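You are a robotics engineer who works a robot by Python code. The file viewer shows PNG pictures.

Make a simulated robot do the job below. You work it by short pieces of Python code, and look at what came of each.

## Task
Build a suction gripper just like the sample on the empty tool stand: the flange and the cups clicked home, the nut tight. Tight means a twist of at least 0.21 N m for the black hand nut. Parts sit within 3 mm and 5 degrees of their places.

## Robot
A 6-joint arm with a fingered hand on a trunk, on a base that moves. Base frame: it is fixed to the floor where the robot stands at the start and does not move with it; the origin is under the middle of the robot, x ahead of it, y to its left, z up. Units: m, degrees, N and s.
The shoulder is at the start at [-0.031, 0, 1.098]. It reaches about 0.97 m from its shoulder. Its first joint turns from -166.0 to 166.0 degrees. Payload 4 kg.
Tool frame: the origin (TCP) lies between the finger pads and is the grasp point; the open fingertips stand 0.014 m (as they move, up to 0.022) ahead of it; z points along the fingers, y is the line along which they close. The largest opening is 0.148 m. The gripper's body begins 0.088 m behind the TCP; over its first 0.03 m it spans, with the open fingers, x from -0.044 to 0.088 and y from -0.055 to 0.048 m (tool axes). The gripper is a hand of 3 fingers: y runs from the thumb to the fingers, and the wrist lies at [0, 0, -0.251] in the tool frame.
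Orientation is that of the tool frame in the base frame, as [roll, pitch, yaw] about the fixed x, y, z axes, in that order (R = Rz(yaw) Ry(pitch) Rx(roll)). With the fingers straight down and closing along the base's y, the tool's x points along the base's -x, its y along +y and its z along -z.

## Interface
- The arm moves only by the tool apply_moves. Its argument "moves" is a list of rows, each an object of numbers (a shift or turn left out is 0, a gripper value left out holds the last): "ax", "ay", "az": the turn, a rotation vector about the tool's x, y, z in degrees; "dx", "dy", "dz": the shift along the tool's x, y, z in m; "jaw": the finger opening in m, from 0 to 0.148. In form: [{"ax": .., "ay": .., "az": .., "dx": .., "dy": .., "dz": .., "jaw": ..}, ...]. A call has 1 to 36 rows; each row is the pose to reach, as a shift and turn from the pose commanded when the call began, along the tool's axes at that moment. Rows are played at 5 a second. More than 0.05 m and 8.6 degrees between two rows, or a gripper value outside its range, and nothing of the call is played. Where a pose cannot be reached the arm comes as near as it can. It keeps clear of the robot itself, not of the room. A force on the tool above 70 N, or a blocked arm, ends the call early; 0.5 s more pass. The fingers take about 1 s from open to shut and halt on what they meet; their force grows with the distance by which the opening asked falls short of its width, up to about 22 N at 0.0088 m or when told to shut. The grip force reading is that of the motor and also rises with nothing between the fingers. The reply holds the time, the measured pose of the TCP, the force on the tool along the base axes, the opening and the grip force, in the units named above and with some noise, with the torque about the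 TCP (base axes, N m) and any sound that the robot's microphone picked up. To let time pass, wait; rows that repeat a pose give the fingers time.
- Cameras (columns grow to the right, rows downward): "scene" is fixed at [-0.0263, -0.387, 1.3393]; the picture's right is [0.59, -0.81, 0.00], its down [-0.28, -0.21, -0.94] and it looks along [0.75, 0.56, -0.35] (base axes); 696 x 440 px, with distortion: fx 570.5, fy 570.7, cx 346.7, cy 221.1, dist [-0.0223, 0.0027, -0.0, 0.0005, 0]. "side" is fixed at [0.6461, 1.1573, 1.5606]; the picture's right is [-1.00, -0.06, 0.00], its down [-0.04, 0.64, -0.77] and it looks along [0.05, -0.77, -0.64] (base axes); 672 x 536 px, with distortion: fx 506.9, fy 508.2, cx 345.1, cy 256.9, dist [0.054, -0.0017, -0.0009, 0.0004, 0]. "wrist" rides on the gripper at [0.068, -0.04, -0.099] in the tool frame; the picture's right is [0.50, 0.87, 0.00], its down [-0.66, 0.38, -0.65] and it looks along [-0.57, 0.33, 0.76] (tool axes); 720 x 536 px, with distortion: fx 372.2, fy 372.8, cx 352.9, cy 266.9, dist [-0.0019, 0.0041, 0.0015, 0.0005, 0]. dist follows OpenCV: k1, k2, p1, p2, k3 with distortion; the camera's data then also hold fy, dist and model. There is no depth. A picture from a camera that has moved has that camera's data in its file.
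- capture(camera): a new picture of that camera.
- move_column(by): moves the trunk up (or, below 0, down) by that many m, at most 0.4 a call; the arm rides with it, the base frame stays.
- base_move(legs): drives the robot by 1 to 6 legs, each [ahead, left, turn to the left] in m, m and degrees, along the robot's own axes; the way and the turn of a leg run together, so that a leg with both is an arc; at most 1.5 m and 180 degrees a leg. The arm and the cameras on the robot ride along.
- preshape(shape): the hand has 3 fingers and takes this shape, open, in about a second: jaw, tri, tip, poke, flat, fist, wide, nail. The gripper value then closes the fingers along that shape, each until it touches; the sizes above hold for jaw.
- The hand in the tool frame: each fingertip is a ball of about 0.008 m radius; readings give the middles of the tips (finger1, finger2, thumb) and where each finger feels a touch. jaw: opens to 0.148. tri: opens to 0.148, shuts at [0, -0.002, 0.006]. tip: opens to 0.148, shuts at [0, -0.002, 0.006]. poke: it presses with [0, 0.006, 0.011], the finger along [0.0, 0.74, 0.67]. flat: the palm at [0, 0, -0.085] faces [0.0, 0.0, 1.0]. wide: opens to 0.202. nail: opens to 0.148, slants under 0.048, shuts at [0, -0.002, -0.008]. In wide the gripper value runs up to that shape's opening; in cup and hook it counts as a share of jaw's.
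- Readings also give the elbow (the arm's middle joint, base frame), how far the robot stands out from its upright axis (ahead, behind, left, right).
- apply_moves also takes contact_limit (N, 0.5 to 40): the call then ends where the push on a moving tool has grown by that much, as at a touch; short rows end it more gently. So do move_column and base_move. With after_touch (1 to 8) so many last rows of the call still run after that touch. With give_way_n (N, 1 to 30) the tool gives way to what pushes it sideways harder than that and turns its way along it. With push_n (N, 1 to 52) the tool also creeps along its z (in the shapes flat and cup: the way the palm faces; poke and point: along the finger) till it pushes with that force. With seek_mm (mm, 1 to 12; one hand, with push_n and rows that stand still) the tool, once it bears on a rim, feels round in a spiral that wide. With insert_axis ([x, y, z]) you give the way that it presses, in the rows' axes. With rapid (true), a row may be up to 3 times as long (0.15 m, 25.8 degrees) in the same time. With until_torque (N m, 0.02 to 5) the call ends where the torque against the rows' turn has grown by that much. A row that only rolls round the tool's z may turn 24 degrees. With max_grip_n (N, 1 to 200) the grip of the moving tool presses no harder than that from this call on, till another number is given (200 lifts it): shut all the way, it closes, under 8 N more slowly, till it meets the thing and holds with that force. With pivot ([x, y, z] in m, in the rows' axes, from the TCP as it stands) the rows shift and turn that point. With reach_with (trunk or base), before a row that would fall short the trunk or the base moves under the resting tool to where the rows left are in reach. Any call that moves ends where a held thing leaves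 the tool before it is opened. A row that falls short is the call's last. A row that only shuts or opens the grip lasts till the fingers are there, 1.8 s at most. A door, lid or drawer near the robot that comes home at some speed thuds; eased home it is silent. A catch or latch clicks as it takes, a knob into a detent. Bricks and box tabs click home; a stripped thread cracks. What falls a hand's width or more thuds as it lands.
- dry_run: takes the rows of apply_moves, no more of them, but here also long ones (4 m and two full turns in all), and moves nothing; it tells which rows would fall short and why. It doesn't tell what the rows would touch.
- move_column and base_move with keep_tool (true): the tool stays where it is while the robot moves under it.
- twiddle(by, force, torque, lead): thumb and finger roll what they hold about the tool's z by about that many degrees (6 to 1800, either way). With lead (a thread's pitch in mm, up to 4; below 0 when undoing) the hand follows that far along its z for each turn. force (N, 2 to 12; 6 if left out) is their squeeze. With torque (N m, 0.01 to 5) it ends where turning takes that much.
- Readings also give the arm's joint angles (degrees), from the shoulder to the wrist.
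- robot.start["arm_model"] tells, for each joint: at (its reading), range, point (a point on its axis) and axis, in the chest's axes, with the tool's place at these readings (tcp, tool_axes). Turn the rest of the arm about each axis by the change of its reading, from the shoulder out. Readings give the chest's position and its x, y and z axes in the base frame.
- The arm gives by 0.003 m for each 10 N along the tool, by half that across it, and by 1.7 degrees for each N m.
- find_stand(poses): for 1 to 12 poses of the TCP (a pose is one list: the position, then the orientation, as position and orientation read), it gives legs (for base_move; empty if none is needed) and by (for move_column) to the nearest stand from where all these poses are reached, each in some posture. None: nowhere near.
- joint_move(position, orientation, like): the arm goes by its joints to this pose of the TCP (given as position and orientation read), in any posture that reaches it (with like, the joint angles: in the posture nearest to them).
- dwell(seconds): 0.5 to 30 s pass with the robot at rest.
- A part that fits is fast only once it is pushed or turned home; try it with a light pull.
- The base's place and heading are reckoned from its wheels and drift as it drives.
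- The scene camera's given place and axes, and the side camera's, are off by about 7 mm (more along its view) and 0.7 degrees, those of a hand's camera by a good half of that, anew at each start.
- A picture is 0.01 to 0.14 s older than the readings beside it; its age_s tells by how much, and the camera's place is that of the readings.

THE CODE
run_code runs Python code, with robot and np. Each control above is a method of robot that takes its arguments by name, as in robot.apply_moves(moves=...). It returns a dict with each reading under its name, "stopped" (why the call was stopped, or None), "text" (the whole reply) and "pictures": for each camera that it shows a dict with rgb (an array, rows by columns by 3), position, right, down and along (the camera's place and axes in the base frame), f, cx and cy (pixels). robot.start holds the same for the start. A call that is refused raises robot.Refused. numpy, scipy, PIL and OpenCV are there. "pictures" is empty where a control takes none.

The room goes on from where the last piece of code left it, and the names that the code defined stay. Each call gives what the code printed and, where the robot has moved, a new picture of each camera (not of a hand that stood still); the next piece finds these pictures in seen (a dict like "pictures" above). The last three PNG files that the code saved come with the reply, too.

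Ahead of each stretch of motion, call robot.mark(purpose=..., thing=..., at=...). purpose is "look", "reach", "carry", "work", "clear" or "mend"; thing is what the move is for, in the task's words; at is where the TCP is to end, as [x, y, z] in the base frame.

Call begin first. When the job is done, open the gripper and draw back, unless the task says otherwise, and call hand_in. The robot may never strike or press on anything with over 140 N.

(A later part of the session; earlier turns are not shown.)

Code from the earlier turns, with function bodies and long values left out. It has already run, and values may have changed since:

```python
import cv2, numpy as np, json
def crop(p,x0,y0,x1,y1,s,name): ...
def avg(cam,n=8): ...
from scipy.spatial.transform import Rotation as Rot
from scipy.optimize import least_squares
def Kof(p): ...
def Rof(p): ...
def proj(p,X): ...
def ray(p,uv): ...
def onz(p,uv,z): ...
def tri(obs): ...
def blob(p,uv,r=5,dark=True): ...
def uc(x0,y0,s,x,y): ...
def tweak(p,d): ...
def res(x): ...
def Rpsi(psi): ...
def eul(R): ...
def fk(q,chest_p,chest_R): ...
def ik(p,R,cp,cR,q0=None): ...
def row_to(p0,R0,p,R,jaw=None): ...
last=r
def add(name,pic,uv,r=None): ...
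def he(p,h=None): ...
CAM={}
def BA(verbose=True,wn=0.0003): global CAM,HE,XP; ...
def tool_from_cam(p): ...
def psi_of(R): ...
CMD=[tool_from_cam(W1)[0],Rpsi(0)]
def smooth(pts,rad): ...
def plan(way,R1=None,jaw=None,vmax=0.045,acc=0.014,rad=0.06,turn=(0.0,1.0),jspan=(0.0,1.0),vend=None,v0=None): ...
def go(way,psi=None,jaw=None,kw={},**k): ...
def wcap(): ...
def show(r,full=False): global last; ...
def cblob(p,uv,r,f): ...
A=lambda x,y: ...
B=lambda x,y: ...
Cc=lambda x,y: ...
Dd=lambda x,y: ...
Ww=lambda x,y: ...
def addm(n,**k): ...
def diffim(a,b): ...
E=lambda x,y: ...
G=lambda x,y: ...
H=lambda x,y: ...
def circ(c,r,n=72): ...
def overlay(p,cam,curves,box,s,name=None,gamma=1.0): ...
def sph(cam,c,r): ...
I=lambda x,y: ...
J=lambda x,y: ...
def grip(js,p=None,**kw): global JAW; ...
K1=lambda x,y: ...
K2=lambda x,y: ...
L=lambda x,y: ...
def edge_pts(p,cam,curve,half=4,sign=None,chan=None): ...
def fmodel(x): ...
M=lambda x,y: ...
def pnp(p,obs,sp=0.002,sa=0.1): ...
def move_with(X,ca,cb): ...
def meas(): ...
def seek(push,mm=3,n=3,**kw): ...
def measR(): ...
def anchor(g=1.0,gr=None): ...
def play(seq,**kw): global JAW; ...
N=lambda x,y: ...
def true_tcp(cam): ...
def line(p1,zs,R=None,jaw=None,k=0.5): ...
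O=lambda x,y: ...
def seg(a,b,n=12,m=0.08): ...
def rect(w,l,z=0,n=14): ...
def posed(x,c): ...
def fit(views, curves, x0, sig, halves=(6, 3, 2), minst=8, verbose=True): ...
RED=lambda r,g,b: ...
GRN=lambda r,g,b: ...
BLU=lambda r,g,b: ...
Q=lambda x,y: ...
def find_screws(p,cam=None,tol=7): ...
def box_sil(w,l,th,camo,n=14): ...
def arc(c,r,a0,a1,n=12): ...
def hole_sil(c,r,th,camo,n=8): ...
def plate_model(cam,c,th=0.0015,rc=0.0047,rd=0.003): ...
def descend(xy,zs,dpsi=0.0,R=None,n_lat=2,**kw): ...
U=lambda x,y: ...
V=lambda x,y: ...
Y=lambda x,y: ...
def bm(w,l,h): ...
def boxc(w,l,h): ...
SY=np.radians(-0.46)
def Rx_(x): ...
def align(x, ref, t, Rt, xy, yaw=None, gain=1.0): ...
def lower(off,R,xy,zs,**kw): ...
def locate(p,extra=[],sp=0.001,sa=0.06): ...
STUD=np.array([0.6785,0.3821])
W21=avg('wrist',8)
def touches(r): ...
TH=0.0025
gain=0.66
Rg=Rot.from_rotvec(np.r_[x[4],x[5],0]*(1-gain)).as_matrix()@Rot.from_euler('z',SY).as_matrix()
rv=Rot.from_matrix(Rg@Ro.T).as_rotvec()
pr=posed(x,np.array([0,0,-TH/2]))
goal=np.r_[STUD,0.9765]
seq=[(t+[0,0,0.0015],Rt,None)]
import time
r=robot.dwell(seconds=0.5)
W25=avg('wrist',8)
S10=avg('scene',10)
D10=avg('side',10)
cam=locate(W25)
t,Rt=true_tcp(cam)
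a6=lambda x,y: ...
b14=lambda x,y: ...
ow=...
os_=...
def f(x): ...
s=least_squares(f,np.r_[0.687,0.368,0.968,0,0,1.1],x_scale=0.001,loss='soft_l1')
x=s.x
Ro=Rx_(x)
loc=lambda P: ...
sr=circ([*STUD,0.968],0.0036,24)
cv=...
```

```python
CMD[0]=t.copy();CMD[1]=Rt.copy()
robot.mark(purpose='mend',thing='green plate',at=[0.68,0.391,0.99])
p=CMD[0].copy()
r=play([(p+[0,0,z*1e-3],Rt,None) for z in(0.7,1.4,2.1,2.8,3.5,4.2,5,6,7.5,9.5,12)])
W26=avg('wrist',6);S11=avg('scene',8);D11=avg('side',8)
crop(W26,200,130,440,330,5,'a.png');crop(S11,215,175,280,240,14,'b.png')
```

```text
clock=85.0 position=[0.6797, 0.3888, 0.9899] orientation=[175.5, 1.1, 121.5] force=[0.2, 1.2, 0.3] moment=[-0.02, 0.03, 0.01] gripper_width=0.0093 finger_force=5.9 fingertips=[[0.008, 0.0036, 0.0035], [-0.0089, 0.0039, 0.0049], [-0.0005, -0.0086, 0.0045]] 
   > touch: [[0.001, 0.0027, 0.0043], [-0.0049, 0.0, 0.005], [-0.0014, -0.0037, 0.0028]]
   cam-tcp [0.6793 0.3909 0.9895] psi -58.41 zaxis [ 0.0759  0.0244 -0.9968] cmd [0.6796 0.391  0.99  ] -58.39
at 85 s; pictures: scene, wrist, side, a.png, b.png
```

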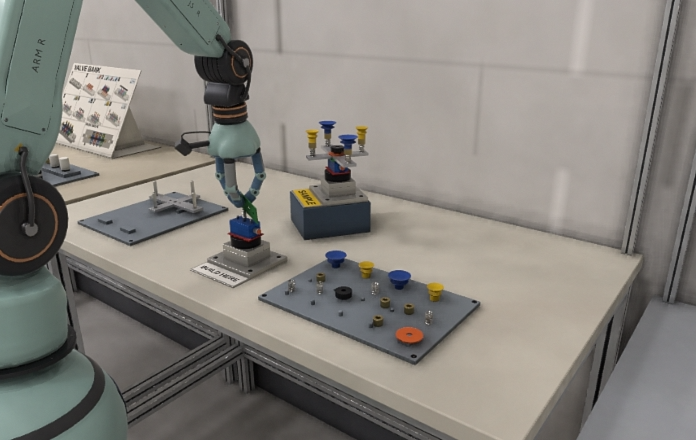

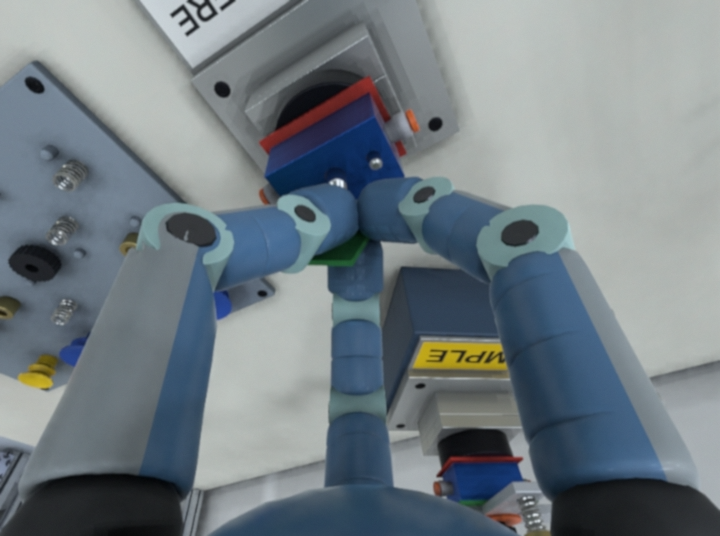

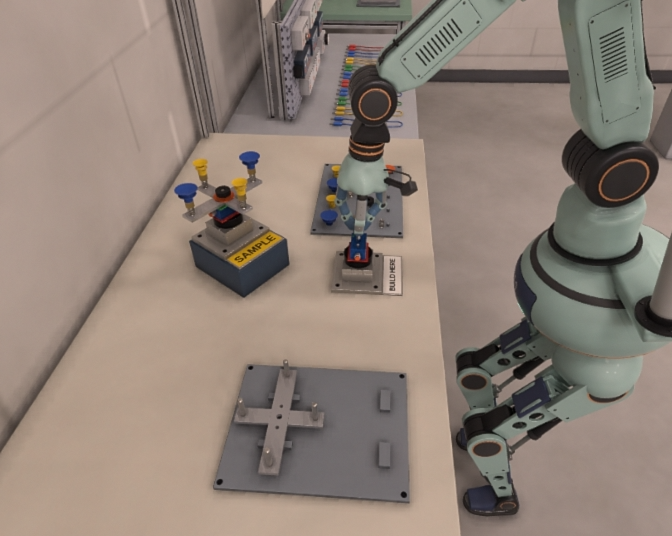

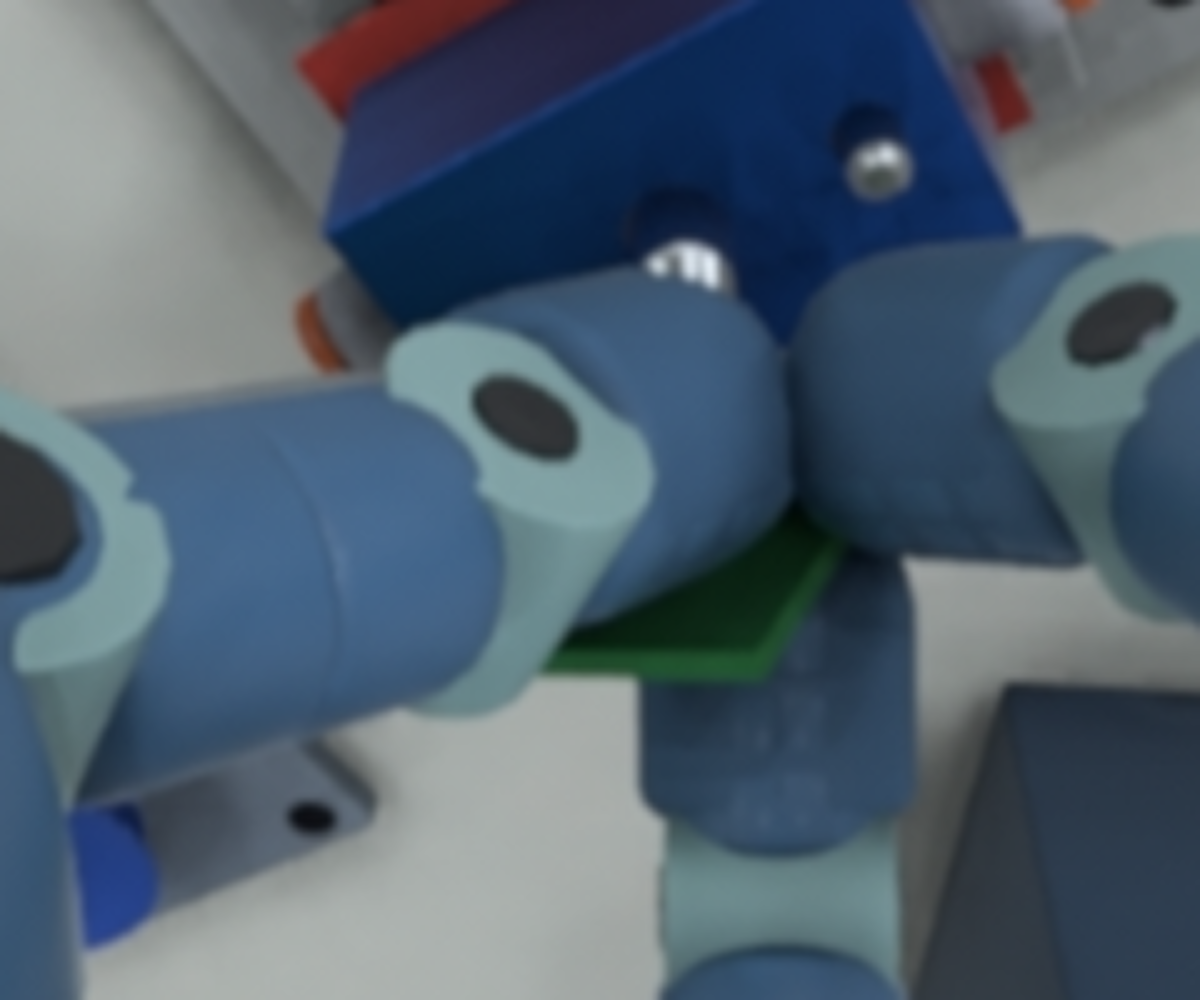

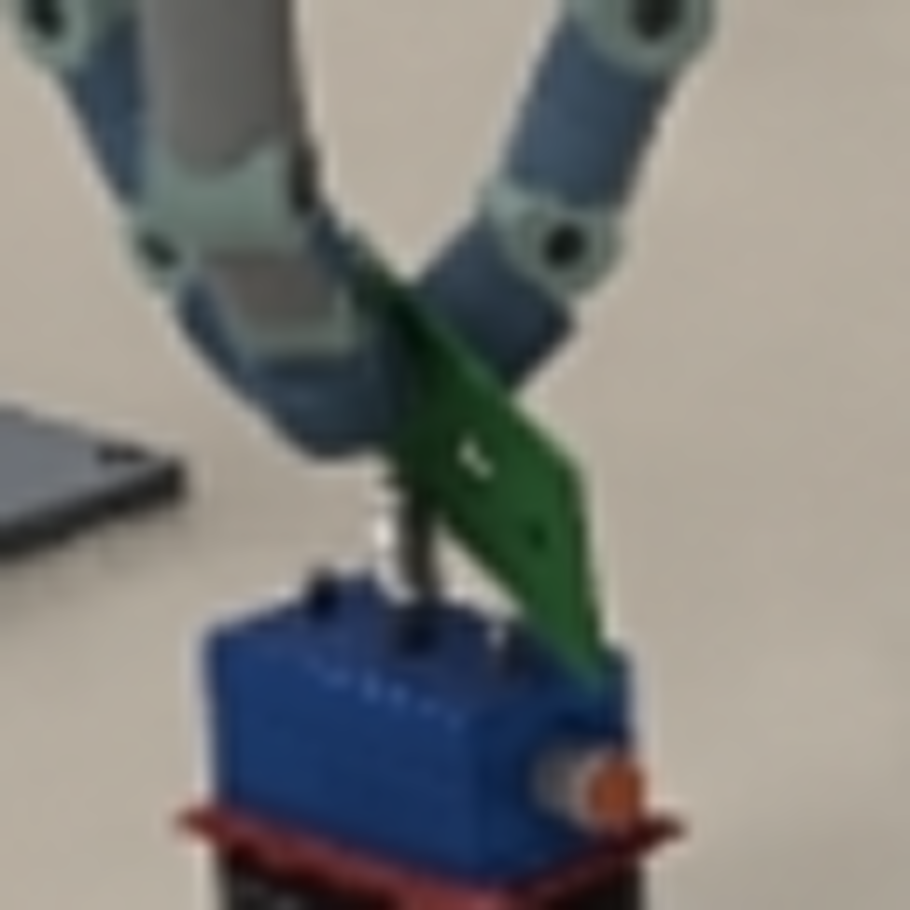

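```python
cam=locate(W26);t,Rt=true_tcp(cam);print(t)
a5=lambda x,y:uc(200,130,5,x,y);b14=lambda x,y:uc(215,175,14,x,y)
ow=[([-0.02,0.029,0],a5(773,680)),([-0.02,0.029,-TH],a5(750,652))]
os_=[([-0.02,-0.029,-TH/2],b14(580,462)),([0.02,-0.029,-TH/2],b14(608,700)),([0,0,-TH/2],b14(476,458)),([0,-0.018,-TH/2],b14(540,535))]
def f(x):
    e=proj(cam,posed(x,np.array([[-0.02,0.029,0],[-0.02,0.0,0]])));d=e[1]-e[0];n=np.array([d[1],-d[0]])/np.linalg.norm(d)
    tl=(np.array([t+Rt@a for a in touches(last)[1:]])-x[:3])@Rx_(x)
    return np.r_[(proj(cam,posed(x,np.array([a for a,_ in ow])))-[b for _,b in ow]).ravel()*0.5,(a5(545,673)-e[0])@n*0.5,(proj(CAM['scene'],posed(x,np.array([a for a,_ in os_])))-[b for _,b in os_]).ravel(),(tl[:,2]-[0,-TH])*500]
s=least_squares(f,x,x_scale=0.001,loss='soft_l1');x=s.x;print(x[:3],np.degrees(x[3:]),np.round(s.fun,1))
Ro=Rx_(x);print(Ro)
print('touch in plate frame',loc([t+Rt@a for a in touches(last)]));print('tips',loc([t+Rt@np.array(a) for a in last['fingertips']]))
print('stud rim',loc(sr)[np.argmax(loc(sr)[:,2])]);print(posed(x,boxc(0.04,0.058,TH)[1]))
cv=[posed(x,c) for c in boxc(0.04,0.058,TH)]+[posed(x,circ([0,0,0],0.0047))]+[circ([*STUD,z],0.004) for z in(0.945,0.9686)]
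overlay(S11,CAM['scene'],cv,(220,180,275,240),16,'b.png',0.7)
# pedestals
for c in[(1022,216),(1037,228),(1063,328)]: pass
print([onz(he(W21),u,0.8752) for u in[(533,91),(659,28),(662,76),(546,132)]])
crop(D11,365,375,405,480,9,'c.png')
```

```text
['st_nr', 'st_fl', 'tR_nl', 'tR_fl', 'sa_nr']
pnp mm [ 0.4703 -0.4974  0.2592] deg [-0.0115 -0.0171 -0.0002] res [ 0.1 -0.  -0.  -0.1  0.   0.1 -0.   0.1 -0.1  0.1]
[0.6798 0.3904 0.9897]
[0.6774 0.365  0.9758] [ 1.7154 22.4911 74.8051] [-0.7  0.   0.7 -0.6 -0.8 -0.2  0.4 -0.4 -0.5 -0.1  0.3  0.4  0.1  0.4 -0.7]
[[ 0.2782  0.2107  0.9371]
 [ 0.2468  0.9272 -0.2818]
 [-0.9283  0.3097  0.206 ]]
touch in plate frame [[-1.1 29.7 -1.6]
 [-1.7 23.7  0.9]
 [-4.6 24.1 -3.9]]
tips [[-1.  35.2 -6. ]
 [-1.  23.7  6.4]
 [-4.3 20.9 -8. ]]
stud rim [12.5 13.5 -1.9]
[[0.6745 0.3438 0.9477]
 [0.6867 0.3975 0.9657]
 [0.6756 0.3877 1.0028]
 [0.6634 0.3339 0.9849]
 [0.6745 0.3438 0.9477]]
[array([0.6125, 0.7643, 0.8752]), array([0.6132, 0.7997, 0.8752]), array([0.6282, 0.8001, 0.8752]), array([0.6284, 0.7651, 0.8752])]
at 85 s; pictures: b.png, c.png
```

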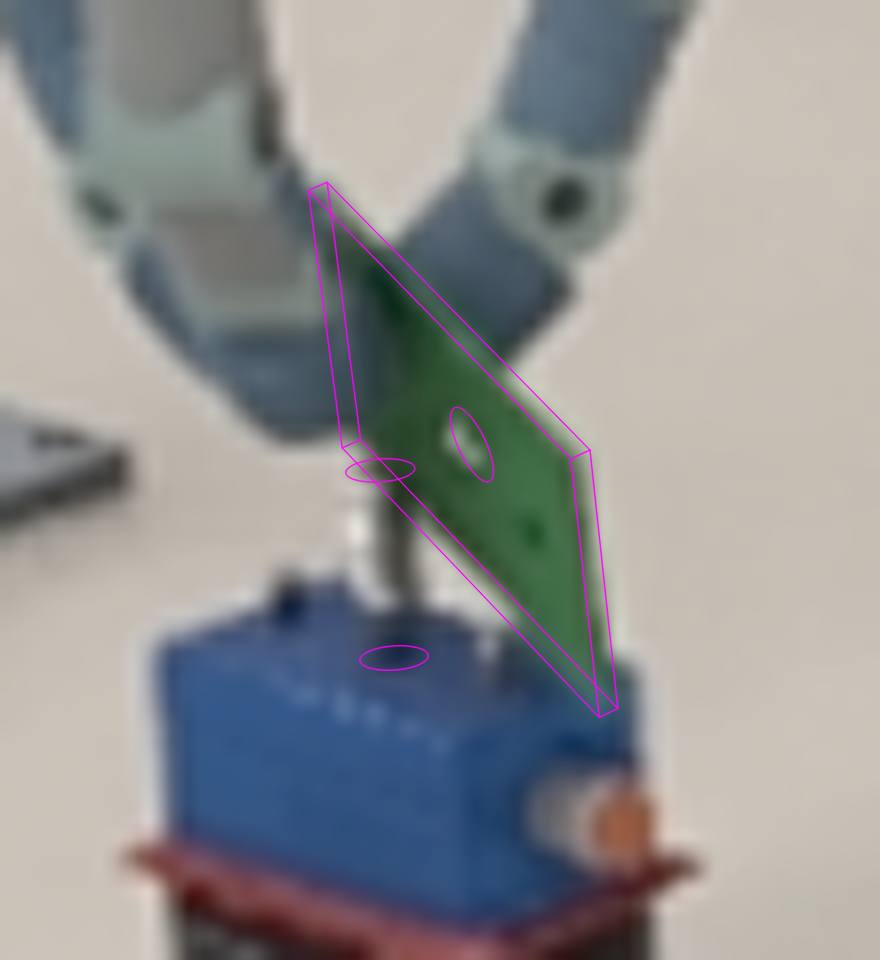

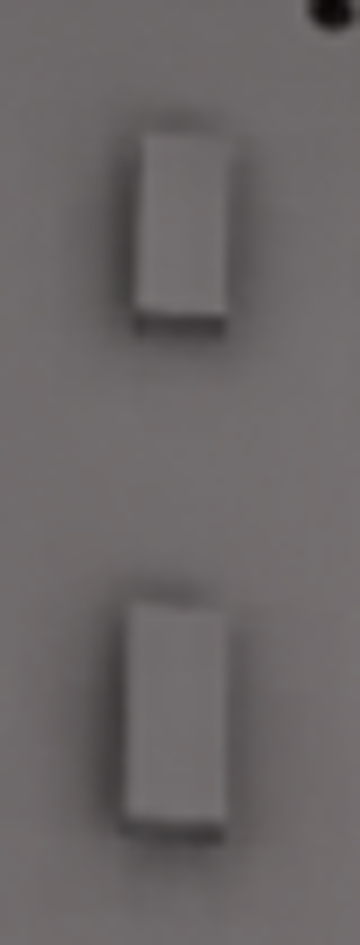

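```python
CMD[0]=t.copy();CMD[1]=Rt.copy()
PED=np.array([0.6212,0.6925]);ZTR=0.8670
Rg=Rot.from_euler('z',-0.4,degrees=True).as_matrix()@Rot.from_euler('y',73,degrees=True).as_matrix()
dR=Rg@Rx_(x).T;pr=posed(x,np.array([0.02,0,-TH]));off=dR@(t-pr);Rn=dR@Rt;print(off,Rn[:,2],psi_of(Rn))
goal=np.r_[PED[0]+0.0165,PED[1],ZTR+0.008]+off
robot.mark(purpose='mend',thing='green plate',at=list(map(float,goal-[0,0,0.008])))
seq=plan([[t[0],t[1],1.04],[goal[0],goal[1],1.0],goal],Rn,vmax=0.03,acc=0.006,rad=0.04,turn=(0.2,0.85));print(len(seq))
x_prev=x.copy();cam_prev=cam
r=play(seq)
W27=avg('wrist',6);S12=avg('scene',10);D12=avg('side',10)
crop(W27,200,130,440,330,5,'a.png');crop(S12,95,185,165,250,14,'b.png');crop(D12,345,360,415,440,12,'c.png')
```

```text
[-0.007   0.0284  0.025 ] [ 0.142  -0.2712 -0.952 ] -46.78749891515595
20
clock=89.4 position=[0.6296, 0.7201, 0.8999] orientation=[-174.9, 17.3, 134.7] force=[1.1, 1.0, 0.0] moment=[-0.03, -0.03, -0.01] gripper_width=0.0083 finger_force=6.0 fingertips=[[0.0085, 0.0022, 0.0038], [-0.0089, 0.0039, 0.0049], [-0.0005, -0.0086, 0.0045]] 
   > touch: [[0.0027, 0.0005, 0.0046], [-0.0035, 0.0, 0.0052], [-0.001, -0.004, 0.0045]]
   cam-tcp [0.6299 0.7206 0.8979] psi -46.84 zaxis [ 0.1437 -0.2712 -0.9517] cmd [0.6307 0.7209 0.9   ] -46.79
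at 89 s; pictures: scene, wrist, side, a.png, b.png, c.png
```

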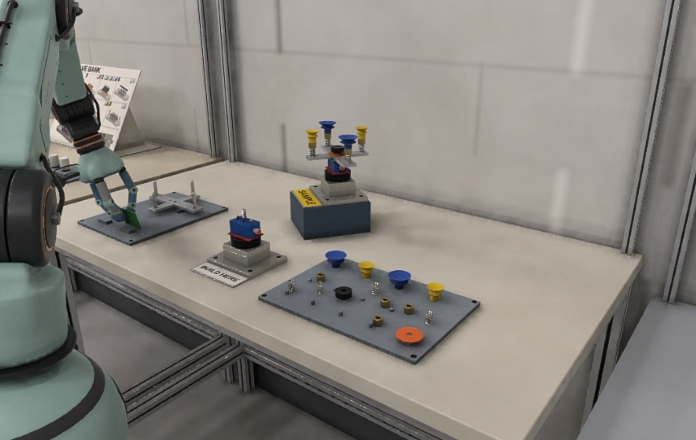

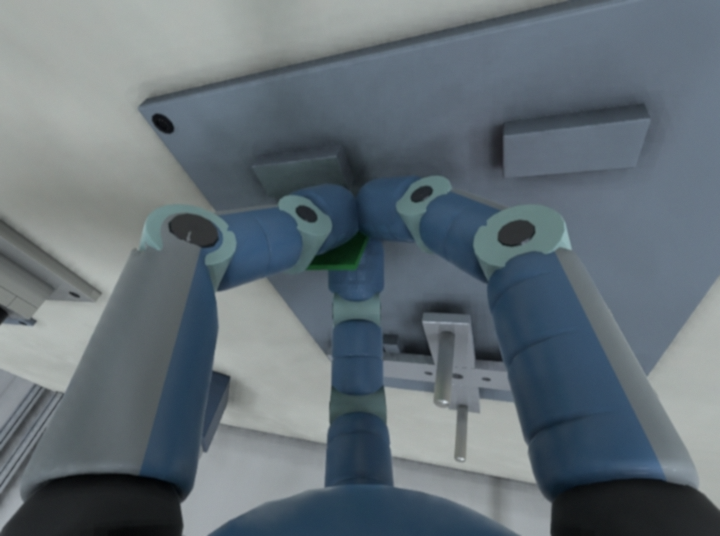

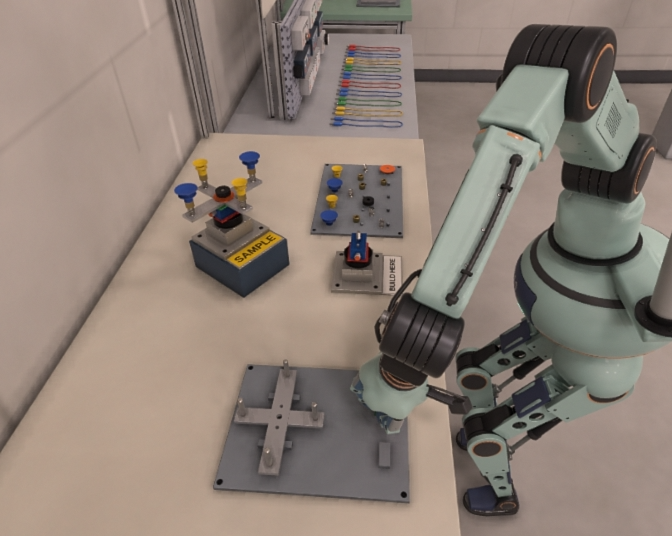

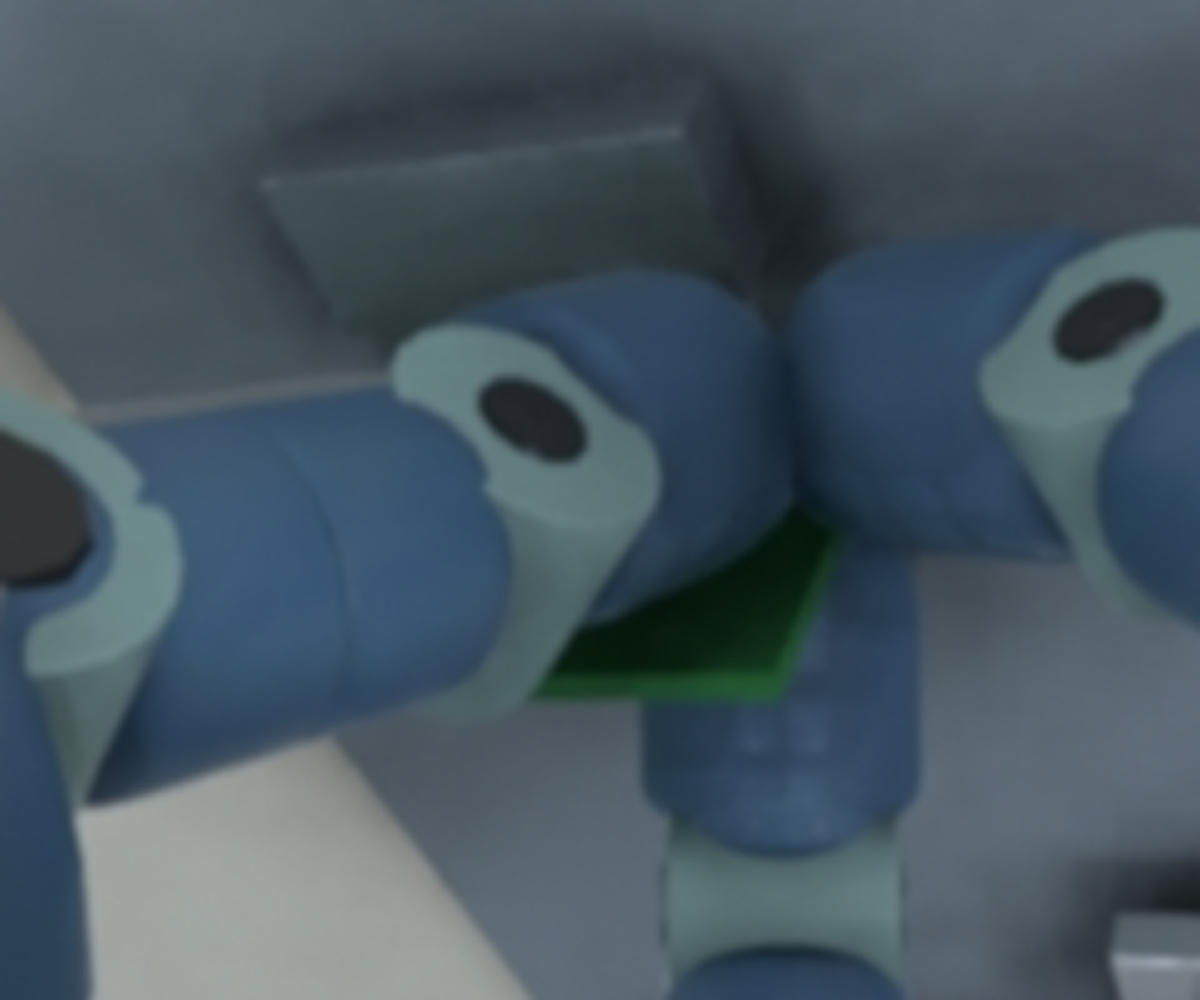

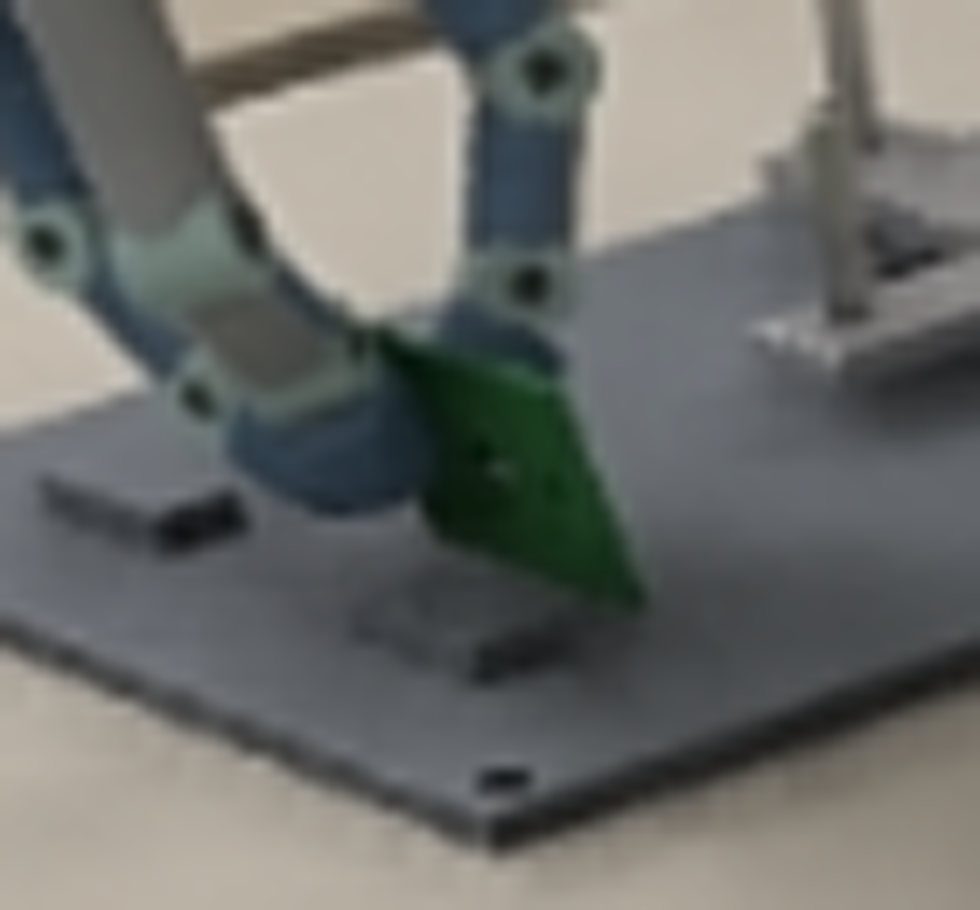

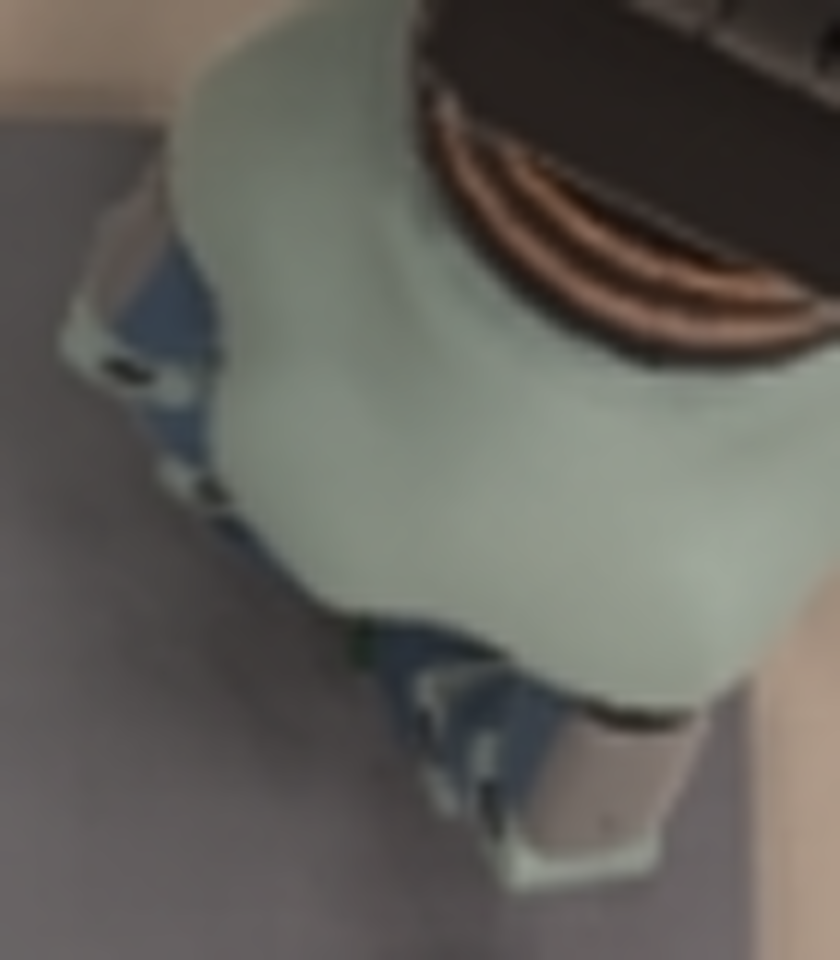

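```python
cam=locate(W27,[('cross',np.array([458.5,376.])),('cr_h2',np.array([486.5,378.5]))]);t,Rt=true_tcp(cam);print(t)
b14=lambda x,y:uc(95,185,14,x,y)
ow=[([-0.02,0.029,0],a5(786,700)),([-0.02,0.029,-TH],a5(770,672))]
os_=[([-0.02,-0.029,-TH/2],b14(560,385)),([0.02,-0.029,-TH/2],b14(652,612)),([0.02,0.029,-TH/2],b14(435,540)),([0,0,-TH/2],b14(494,460))]
def f(x):
    e=proj(cam,posed(x,np.array([[-0.02,0.029,0],[-0.02,0.0,0]])));d=e[1]-e[0];n=np.array([d[1],-d[0]])/np.linalg.norm(d)
    tl=(np.array([t+Rt@a for a in touches(last)[1:]])-x[:3])@Rx_(x)
    return np.r_[(proj(cam,posed(x,np.array([a for a,_ in ow])))-[b for _,b in ow]).ravel()*0.5,(a5(530,699)-e[0])@n*0.5,(proj(CAM['scene'],posed(x,np.array([a for a,_ in os_])))-[b for _,b in os_]).ravel(),(tl[:,2]-[0,-TH])*500]
s=least_squares(f,np.r_[0.633,0.6925,0.893,0,0,1.27],x_scale=0.001,loss='soft_l1');x=s.x;print(x[:3],np.degrees(x[3:]),np.round(s.fun,1))
Ro=Rx_(x);print(Ro)
print('touch in plate frame',loc([t+Rt@a for a in touches(last)]));print(posed(x,boxc(0.04,0.058,TH)[1]))
print('ped',[onz(cam,a5(*c),0.8748) for c in[(262,184),(681,130),(340,322)]])
cv=[posed(x,c) for c in boxc(0.04,0.058,TH)]+[posed(np.r_[PED,0.8748,0,0,0],c) for c in boxc(0.016,0.035,0.008)]
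overlay(S12,CAM['scene'],cv,(105,195,155,245),18,'b.png',0.7)
```

```text
['tL_nr', 'cross', 'cr_h2']
pnp mm [0.2298 0.3374 1.0442] deg [ 0.0174 -0.0416 -0.0182] res [ 0.1 -0.1 -1.5 -0.1  0.3  0.5]
[0.6302 0.7209 0.899 ]
[0.6326 0.6933 0.8952] [-1.6507  0.314  77.6392] [-0.4 -0.1  0.3 -0.4 -0.6 -0.   0.2 -0.4 -0.1 -0.1 -0.2  0.1  0.3  0.3 -0.7]
[[ 0.2139  0.0093  0.9768]
 [-0.0256  0.9997 -0.004 ]
 [-0.9765 -0.0242  0.2141]]
touch in plate frame [[-0.1 28.6 -3.5]
 [-0.4 23.8  0.5]
 [-1.6 23.  -4. ]]
[[0.6342 0.6638 0.8758]
 [0.6347 0.7217 0.8744]
 [0.6262 0.7228 0.9135]
 [0.6256 0.6648 0.9149]
 [0.6342 0.6638 0.8758]]
ped [array([0.6137, 0.675 , 0.8748]), array([0.6138, 0.7105, 0.8748]), array([0.6277, 0.6745, 0.8748])]
at 89 s; pictures: b.png
```

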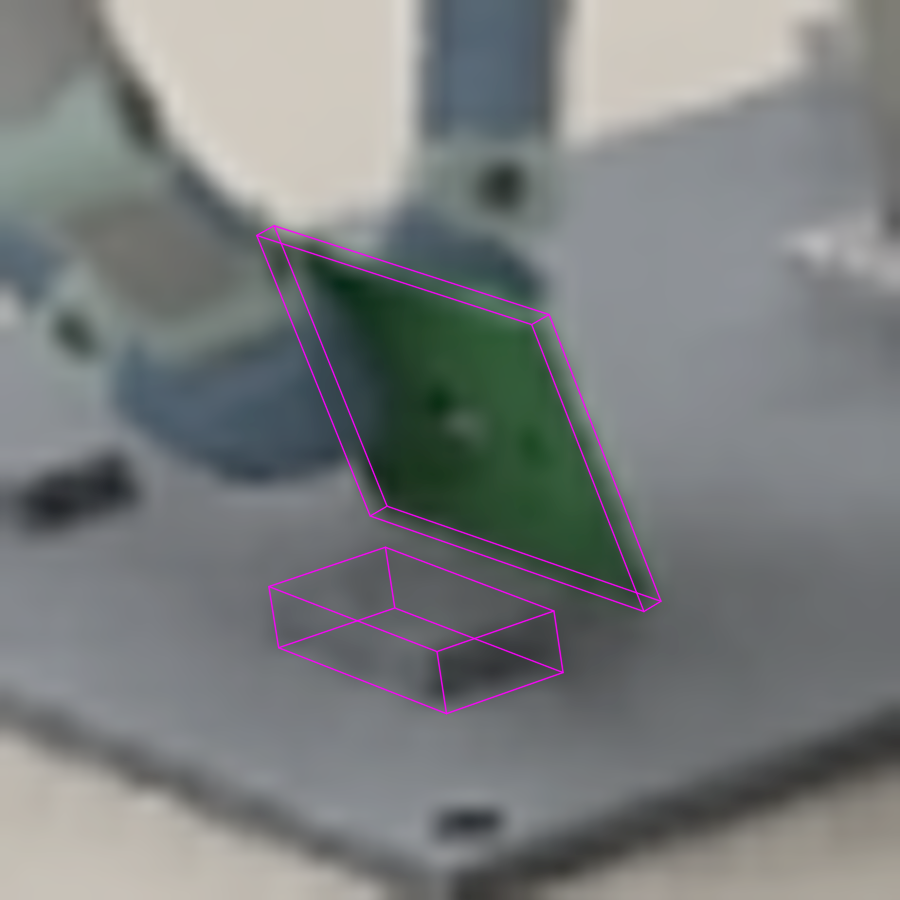

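```python
CMD[0]=t.copy();CMD[1]=Rt.copy()
Rg=Rot.from_euler('z',-0.4,degrees=True).as_matrix()@Rot.from_euler('y',73,degrees=True).as_matrix()
dR=Rg@Rx_(x).T;pr=posed(x,np.array([0.02,0,-TH]));off=dR@(t-pr);Rn=dR@Rt
r=descend(np.array([0.6380,0.6965])+off[:2],[z+off[2] for z in(0.874,0.8725,0.871,0.8695,0.8682,0.8672,0.8662)],R=Rn,n_lat=3,contact_limit=2)
S12=avg('scene',10);crop(S12,105,195,155,245,18,'b.png');print(meas()-off)
```

```text
clock=91.1 position=[0.6319, 0.724, 0.8921] orientation=[-179.4, 19.4, 133.3] force=[-0.5, 0.0, 0.9] moment=[0.01, 0.02, -0.02] gripper_width=0.0096 finger_force=6.2 fingertips=[[0.0085, 0.0022, 0.0038], [-0.0089, 0.0039, 0.0049], [0.0005, -0.009, 0.0024]] 
   > touch: [[0.0028, -0.0002, 0.0037], [-0.0041, -0.001, 0.0048], [-0.0001, -0.0043, 0.0028]]
   cam-tcp [0.6315 0.7245 0.8909] psi -46.93 zaxis [ 0.2198 -0.2512 -0.9427] cmd [0.6317 0.724  0.8903] -46.77
[0.638  0.6967 0.8674]
at 91 s; pictures: scene, wrist, side, b.png
```

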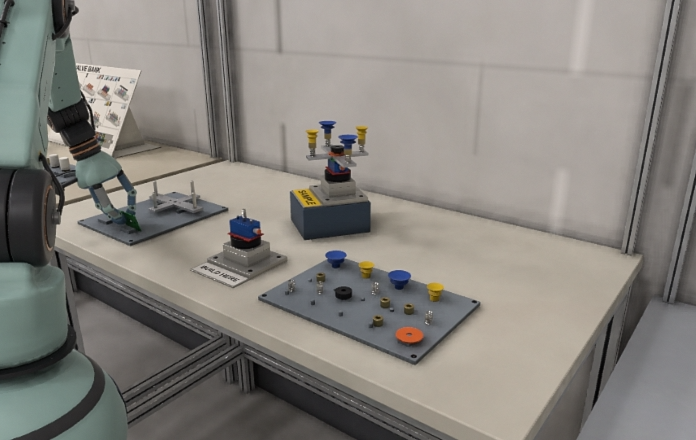

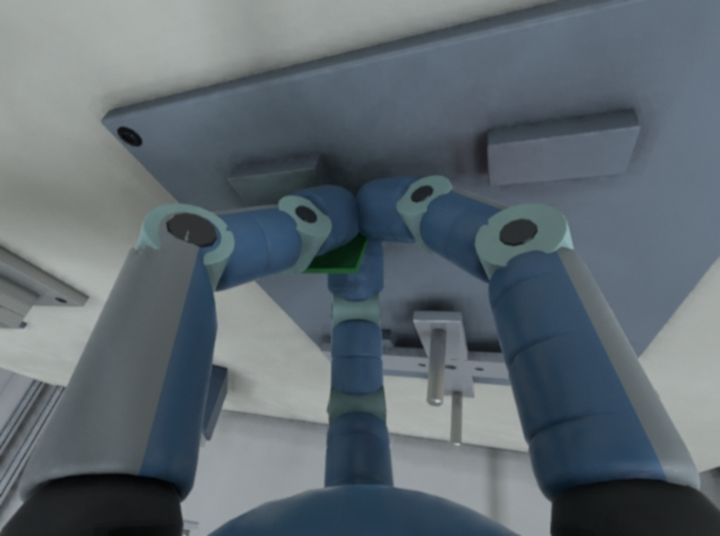

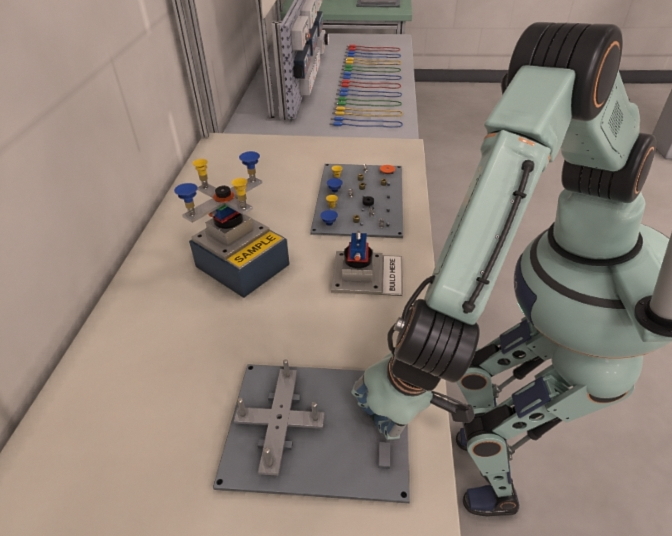

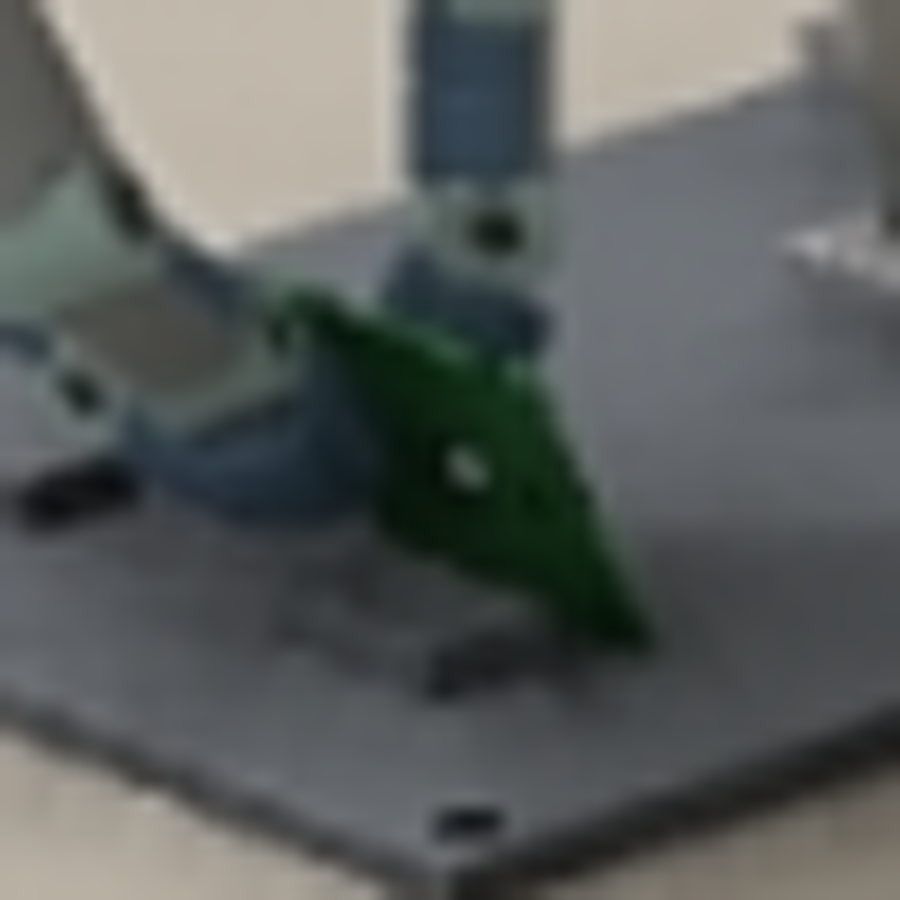

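```python
p=CMD[0].copy();R0=CMD[1].copy()
r=grip([0.013])
S12=avg('scene',6);crop(S12,105,195,155,245,18,'a.png')
assert r['finger_force']<2
Rf=Rpsi(-60.4);rv=Rot.from_matrix(R0.T@Rf).as_rotvec()
seq=[(p+[0,0.02,0.004],R0,None),(p+[0,0.034,0.016],R0@Rot.from_rotvec(rv*0.15).as_matrix(),0.025),(p+[-0.003,0.028,0.033],R0@Rot.from_rotvec(rv*0.45).as_matrix(),0.04),
     (p+[-0.006,0.01,0.040],R0@Rot.from_rotvec(rv*0.75).as_matrix(),0.055),(p+[-0.009,-0.008,0.040],R0@Rot.from_rotvec(rv*0.93).as_matrix(),0.068),(p+[-0.010,-0.018,0.037],Rf,None)]
r=play(seq)
W28=avg('wrist',6);S12=avg('scene',10);crop(W28,150,40,570,380,3,'b.png');crop(S12,95,185,165,250,14,'c.png')
```

```text
clock=91.7 position=[0.6318, 0.7239, 0.892] orientation=[-179.4, 19.4, 133.3] force=[-1.0, 0.0, 1.1] moment=[0.02, -0.02, -0.01] gripper_width=0.0114 finger_force=0.1 fingertips=[[0.0093, 0.0021, 0.0034], [-0.0106, 0.0036, 0.0047], [0.0003, -0.0096, 0.003]] 
   > mean force: [-0.52, -0.23, 1.62]
   > touch: [[0.0026, 0.0011, 0.0039], [-0.0046, 0.0006, 0.0042], -]
   cam-tcp [0.6314 0.7244 0.8907] psi -46.93 zaxis [ 0.2195 -0.2515 -0.9426] cmd [0.6317 0.724  0.8903] -46.77
clock=93.4 position=[0.6211, 0.7058, 0.9298] orientation=[179.9, -0.1, 119.6] force=[1.0, 0.9, 1.6] moment=[0.12, -0.05, 0.0] gripper_width=0.0726 finger_force=0.1 fingertips=[[0.0464, 0.0279, 0.0038], [-0.0362, 0.0207, 0.0065], [-0.0002, -0.0416, 0.0065]] 
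   > touch: [[0.0396, 0.0306, 0.0054], -, -]
   cam-tcp [0.6202 0.7058 0.9279] psi -60.41 zaxis [-0.0031  0.0032 -1.    ] cmd [0.6217 0.706  0.9273] -60.4
at 94 s; pictures: scene, wrist, side, a.png, b.png, c.png
```

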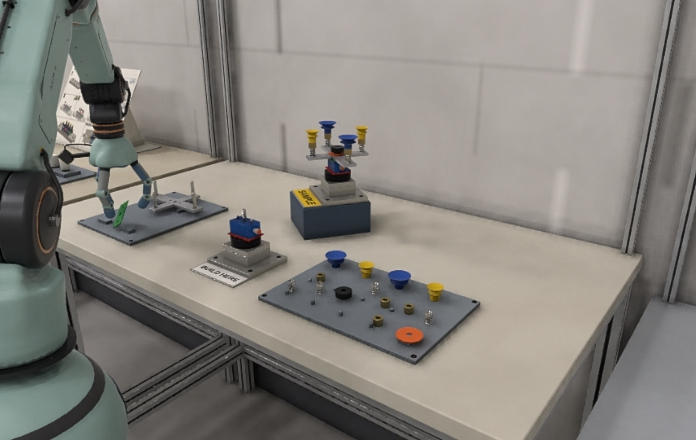

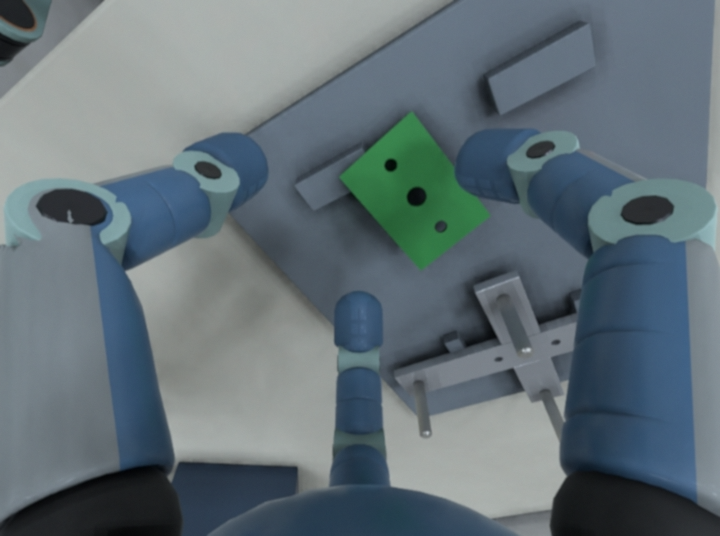

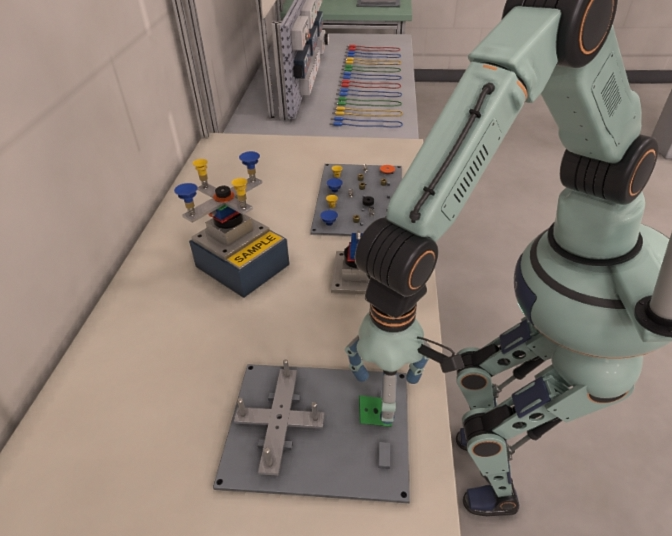

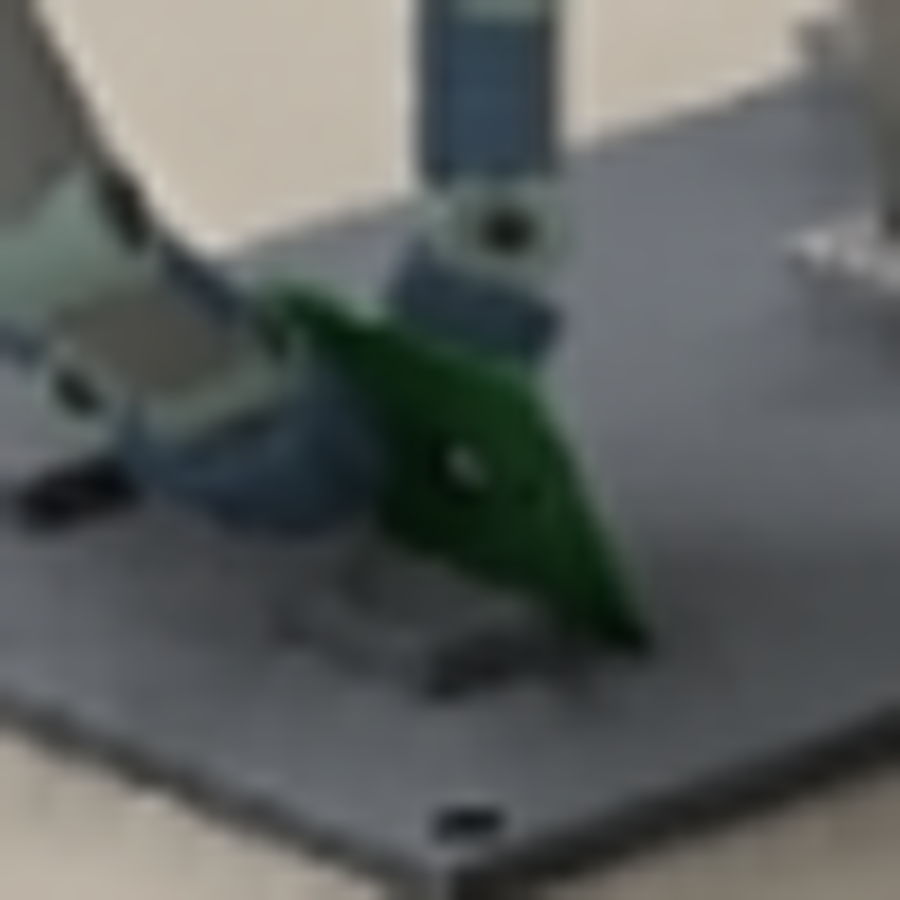

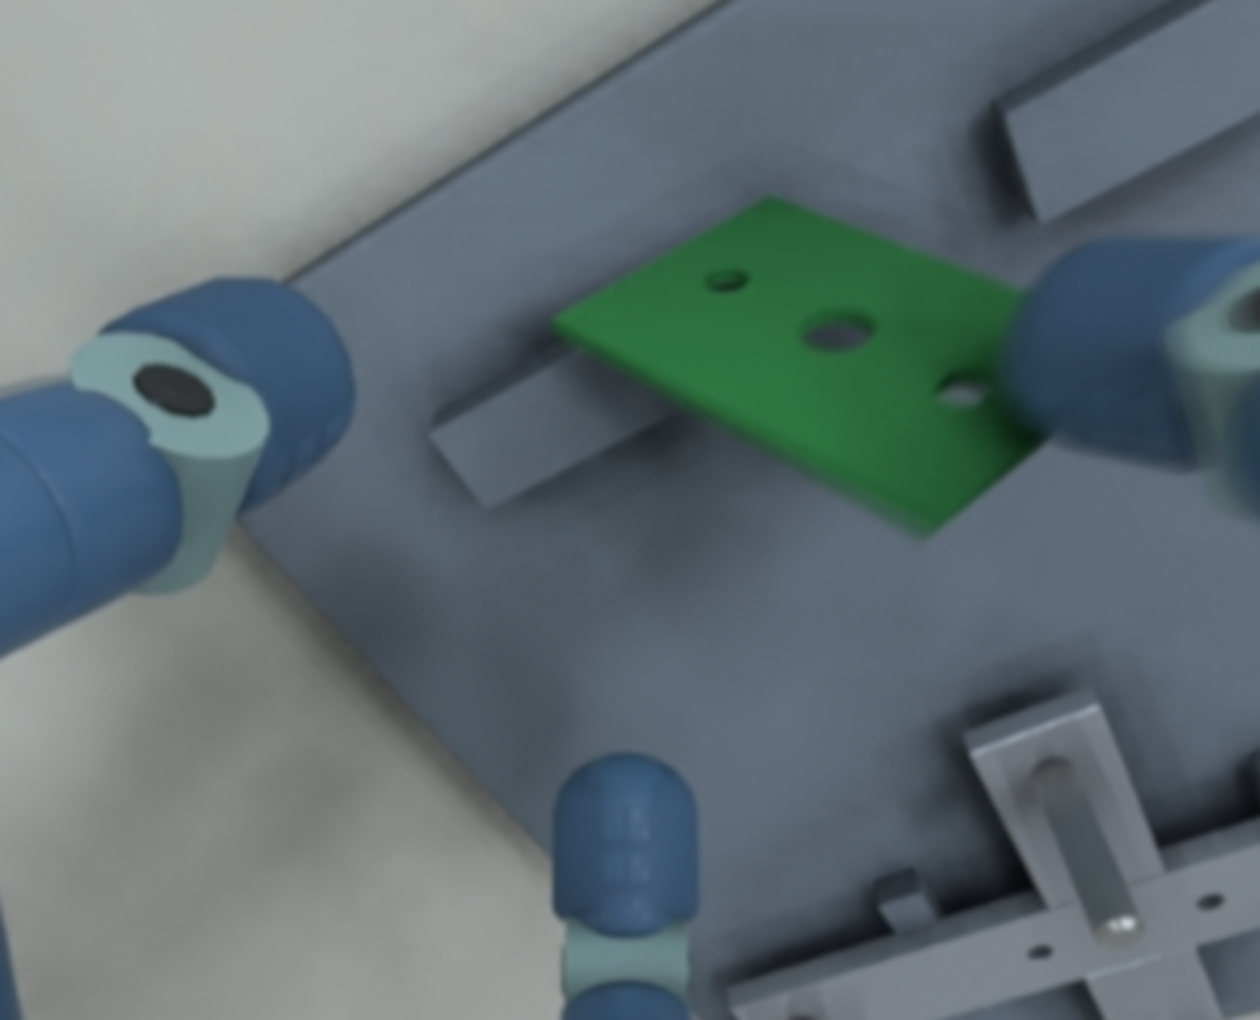

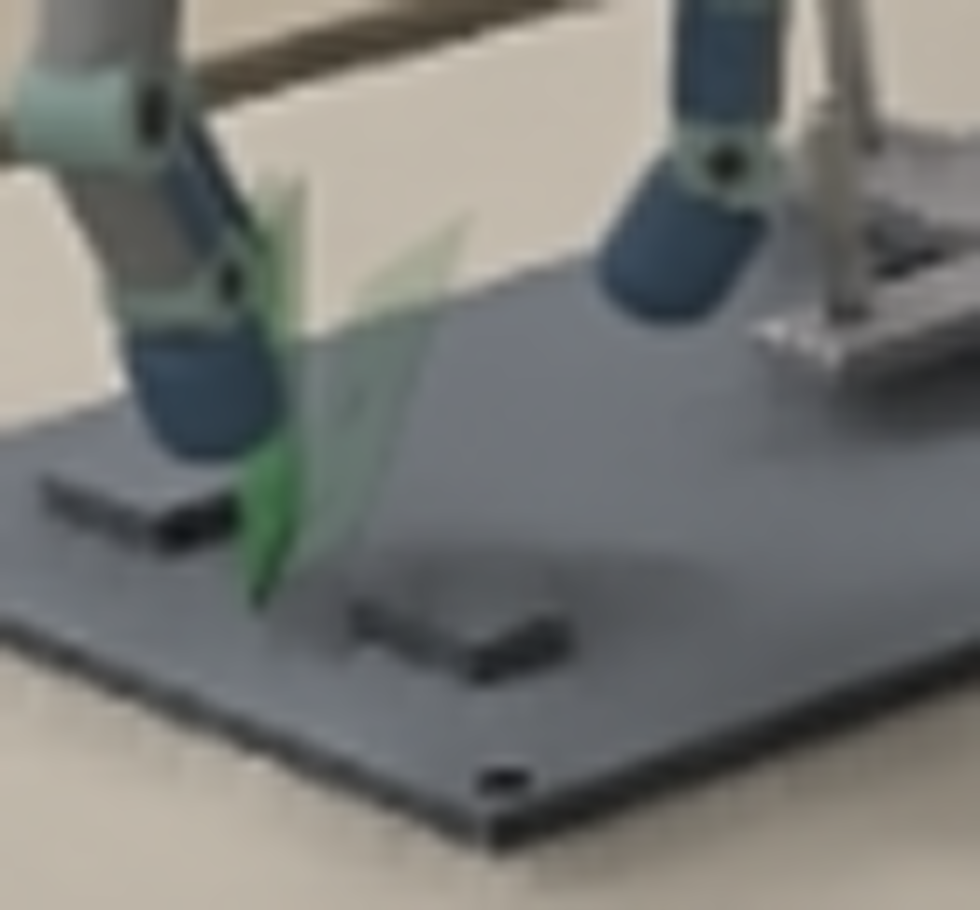

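```python
time.sleep(1.0)
W28=avg('wrist',4);S12=avg('scene',6);D12=avg('side',6)
W28b=avg('wrist',2);print(np.abs(W28['rgb'].astype(int)-W28b['rgb']).max())
crop(W28,200,20,620,360,3,'b.png');crop(S12,95,185,165,250,14,'c.png');crop(D12,345,370,415,450,12,'a.png')
```

```text
10
at 94 s; pictures: b.png, c.png, a.png
```

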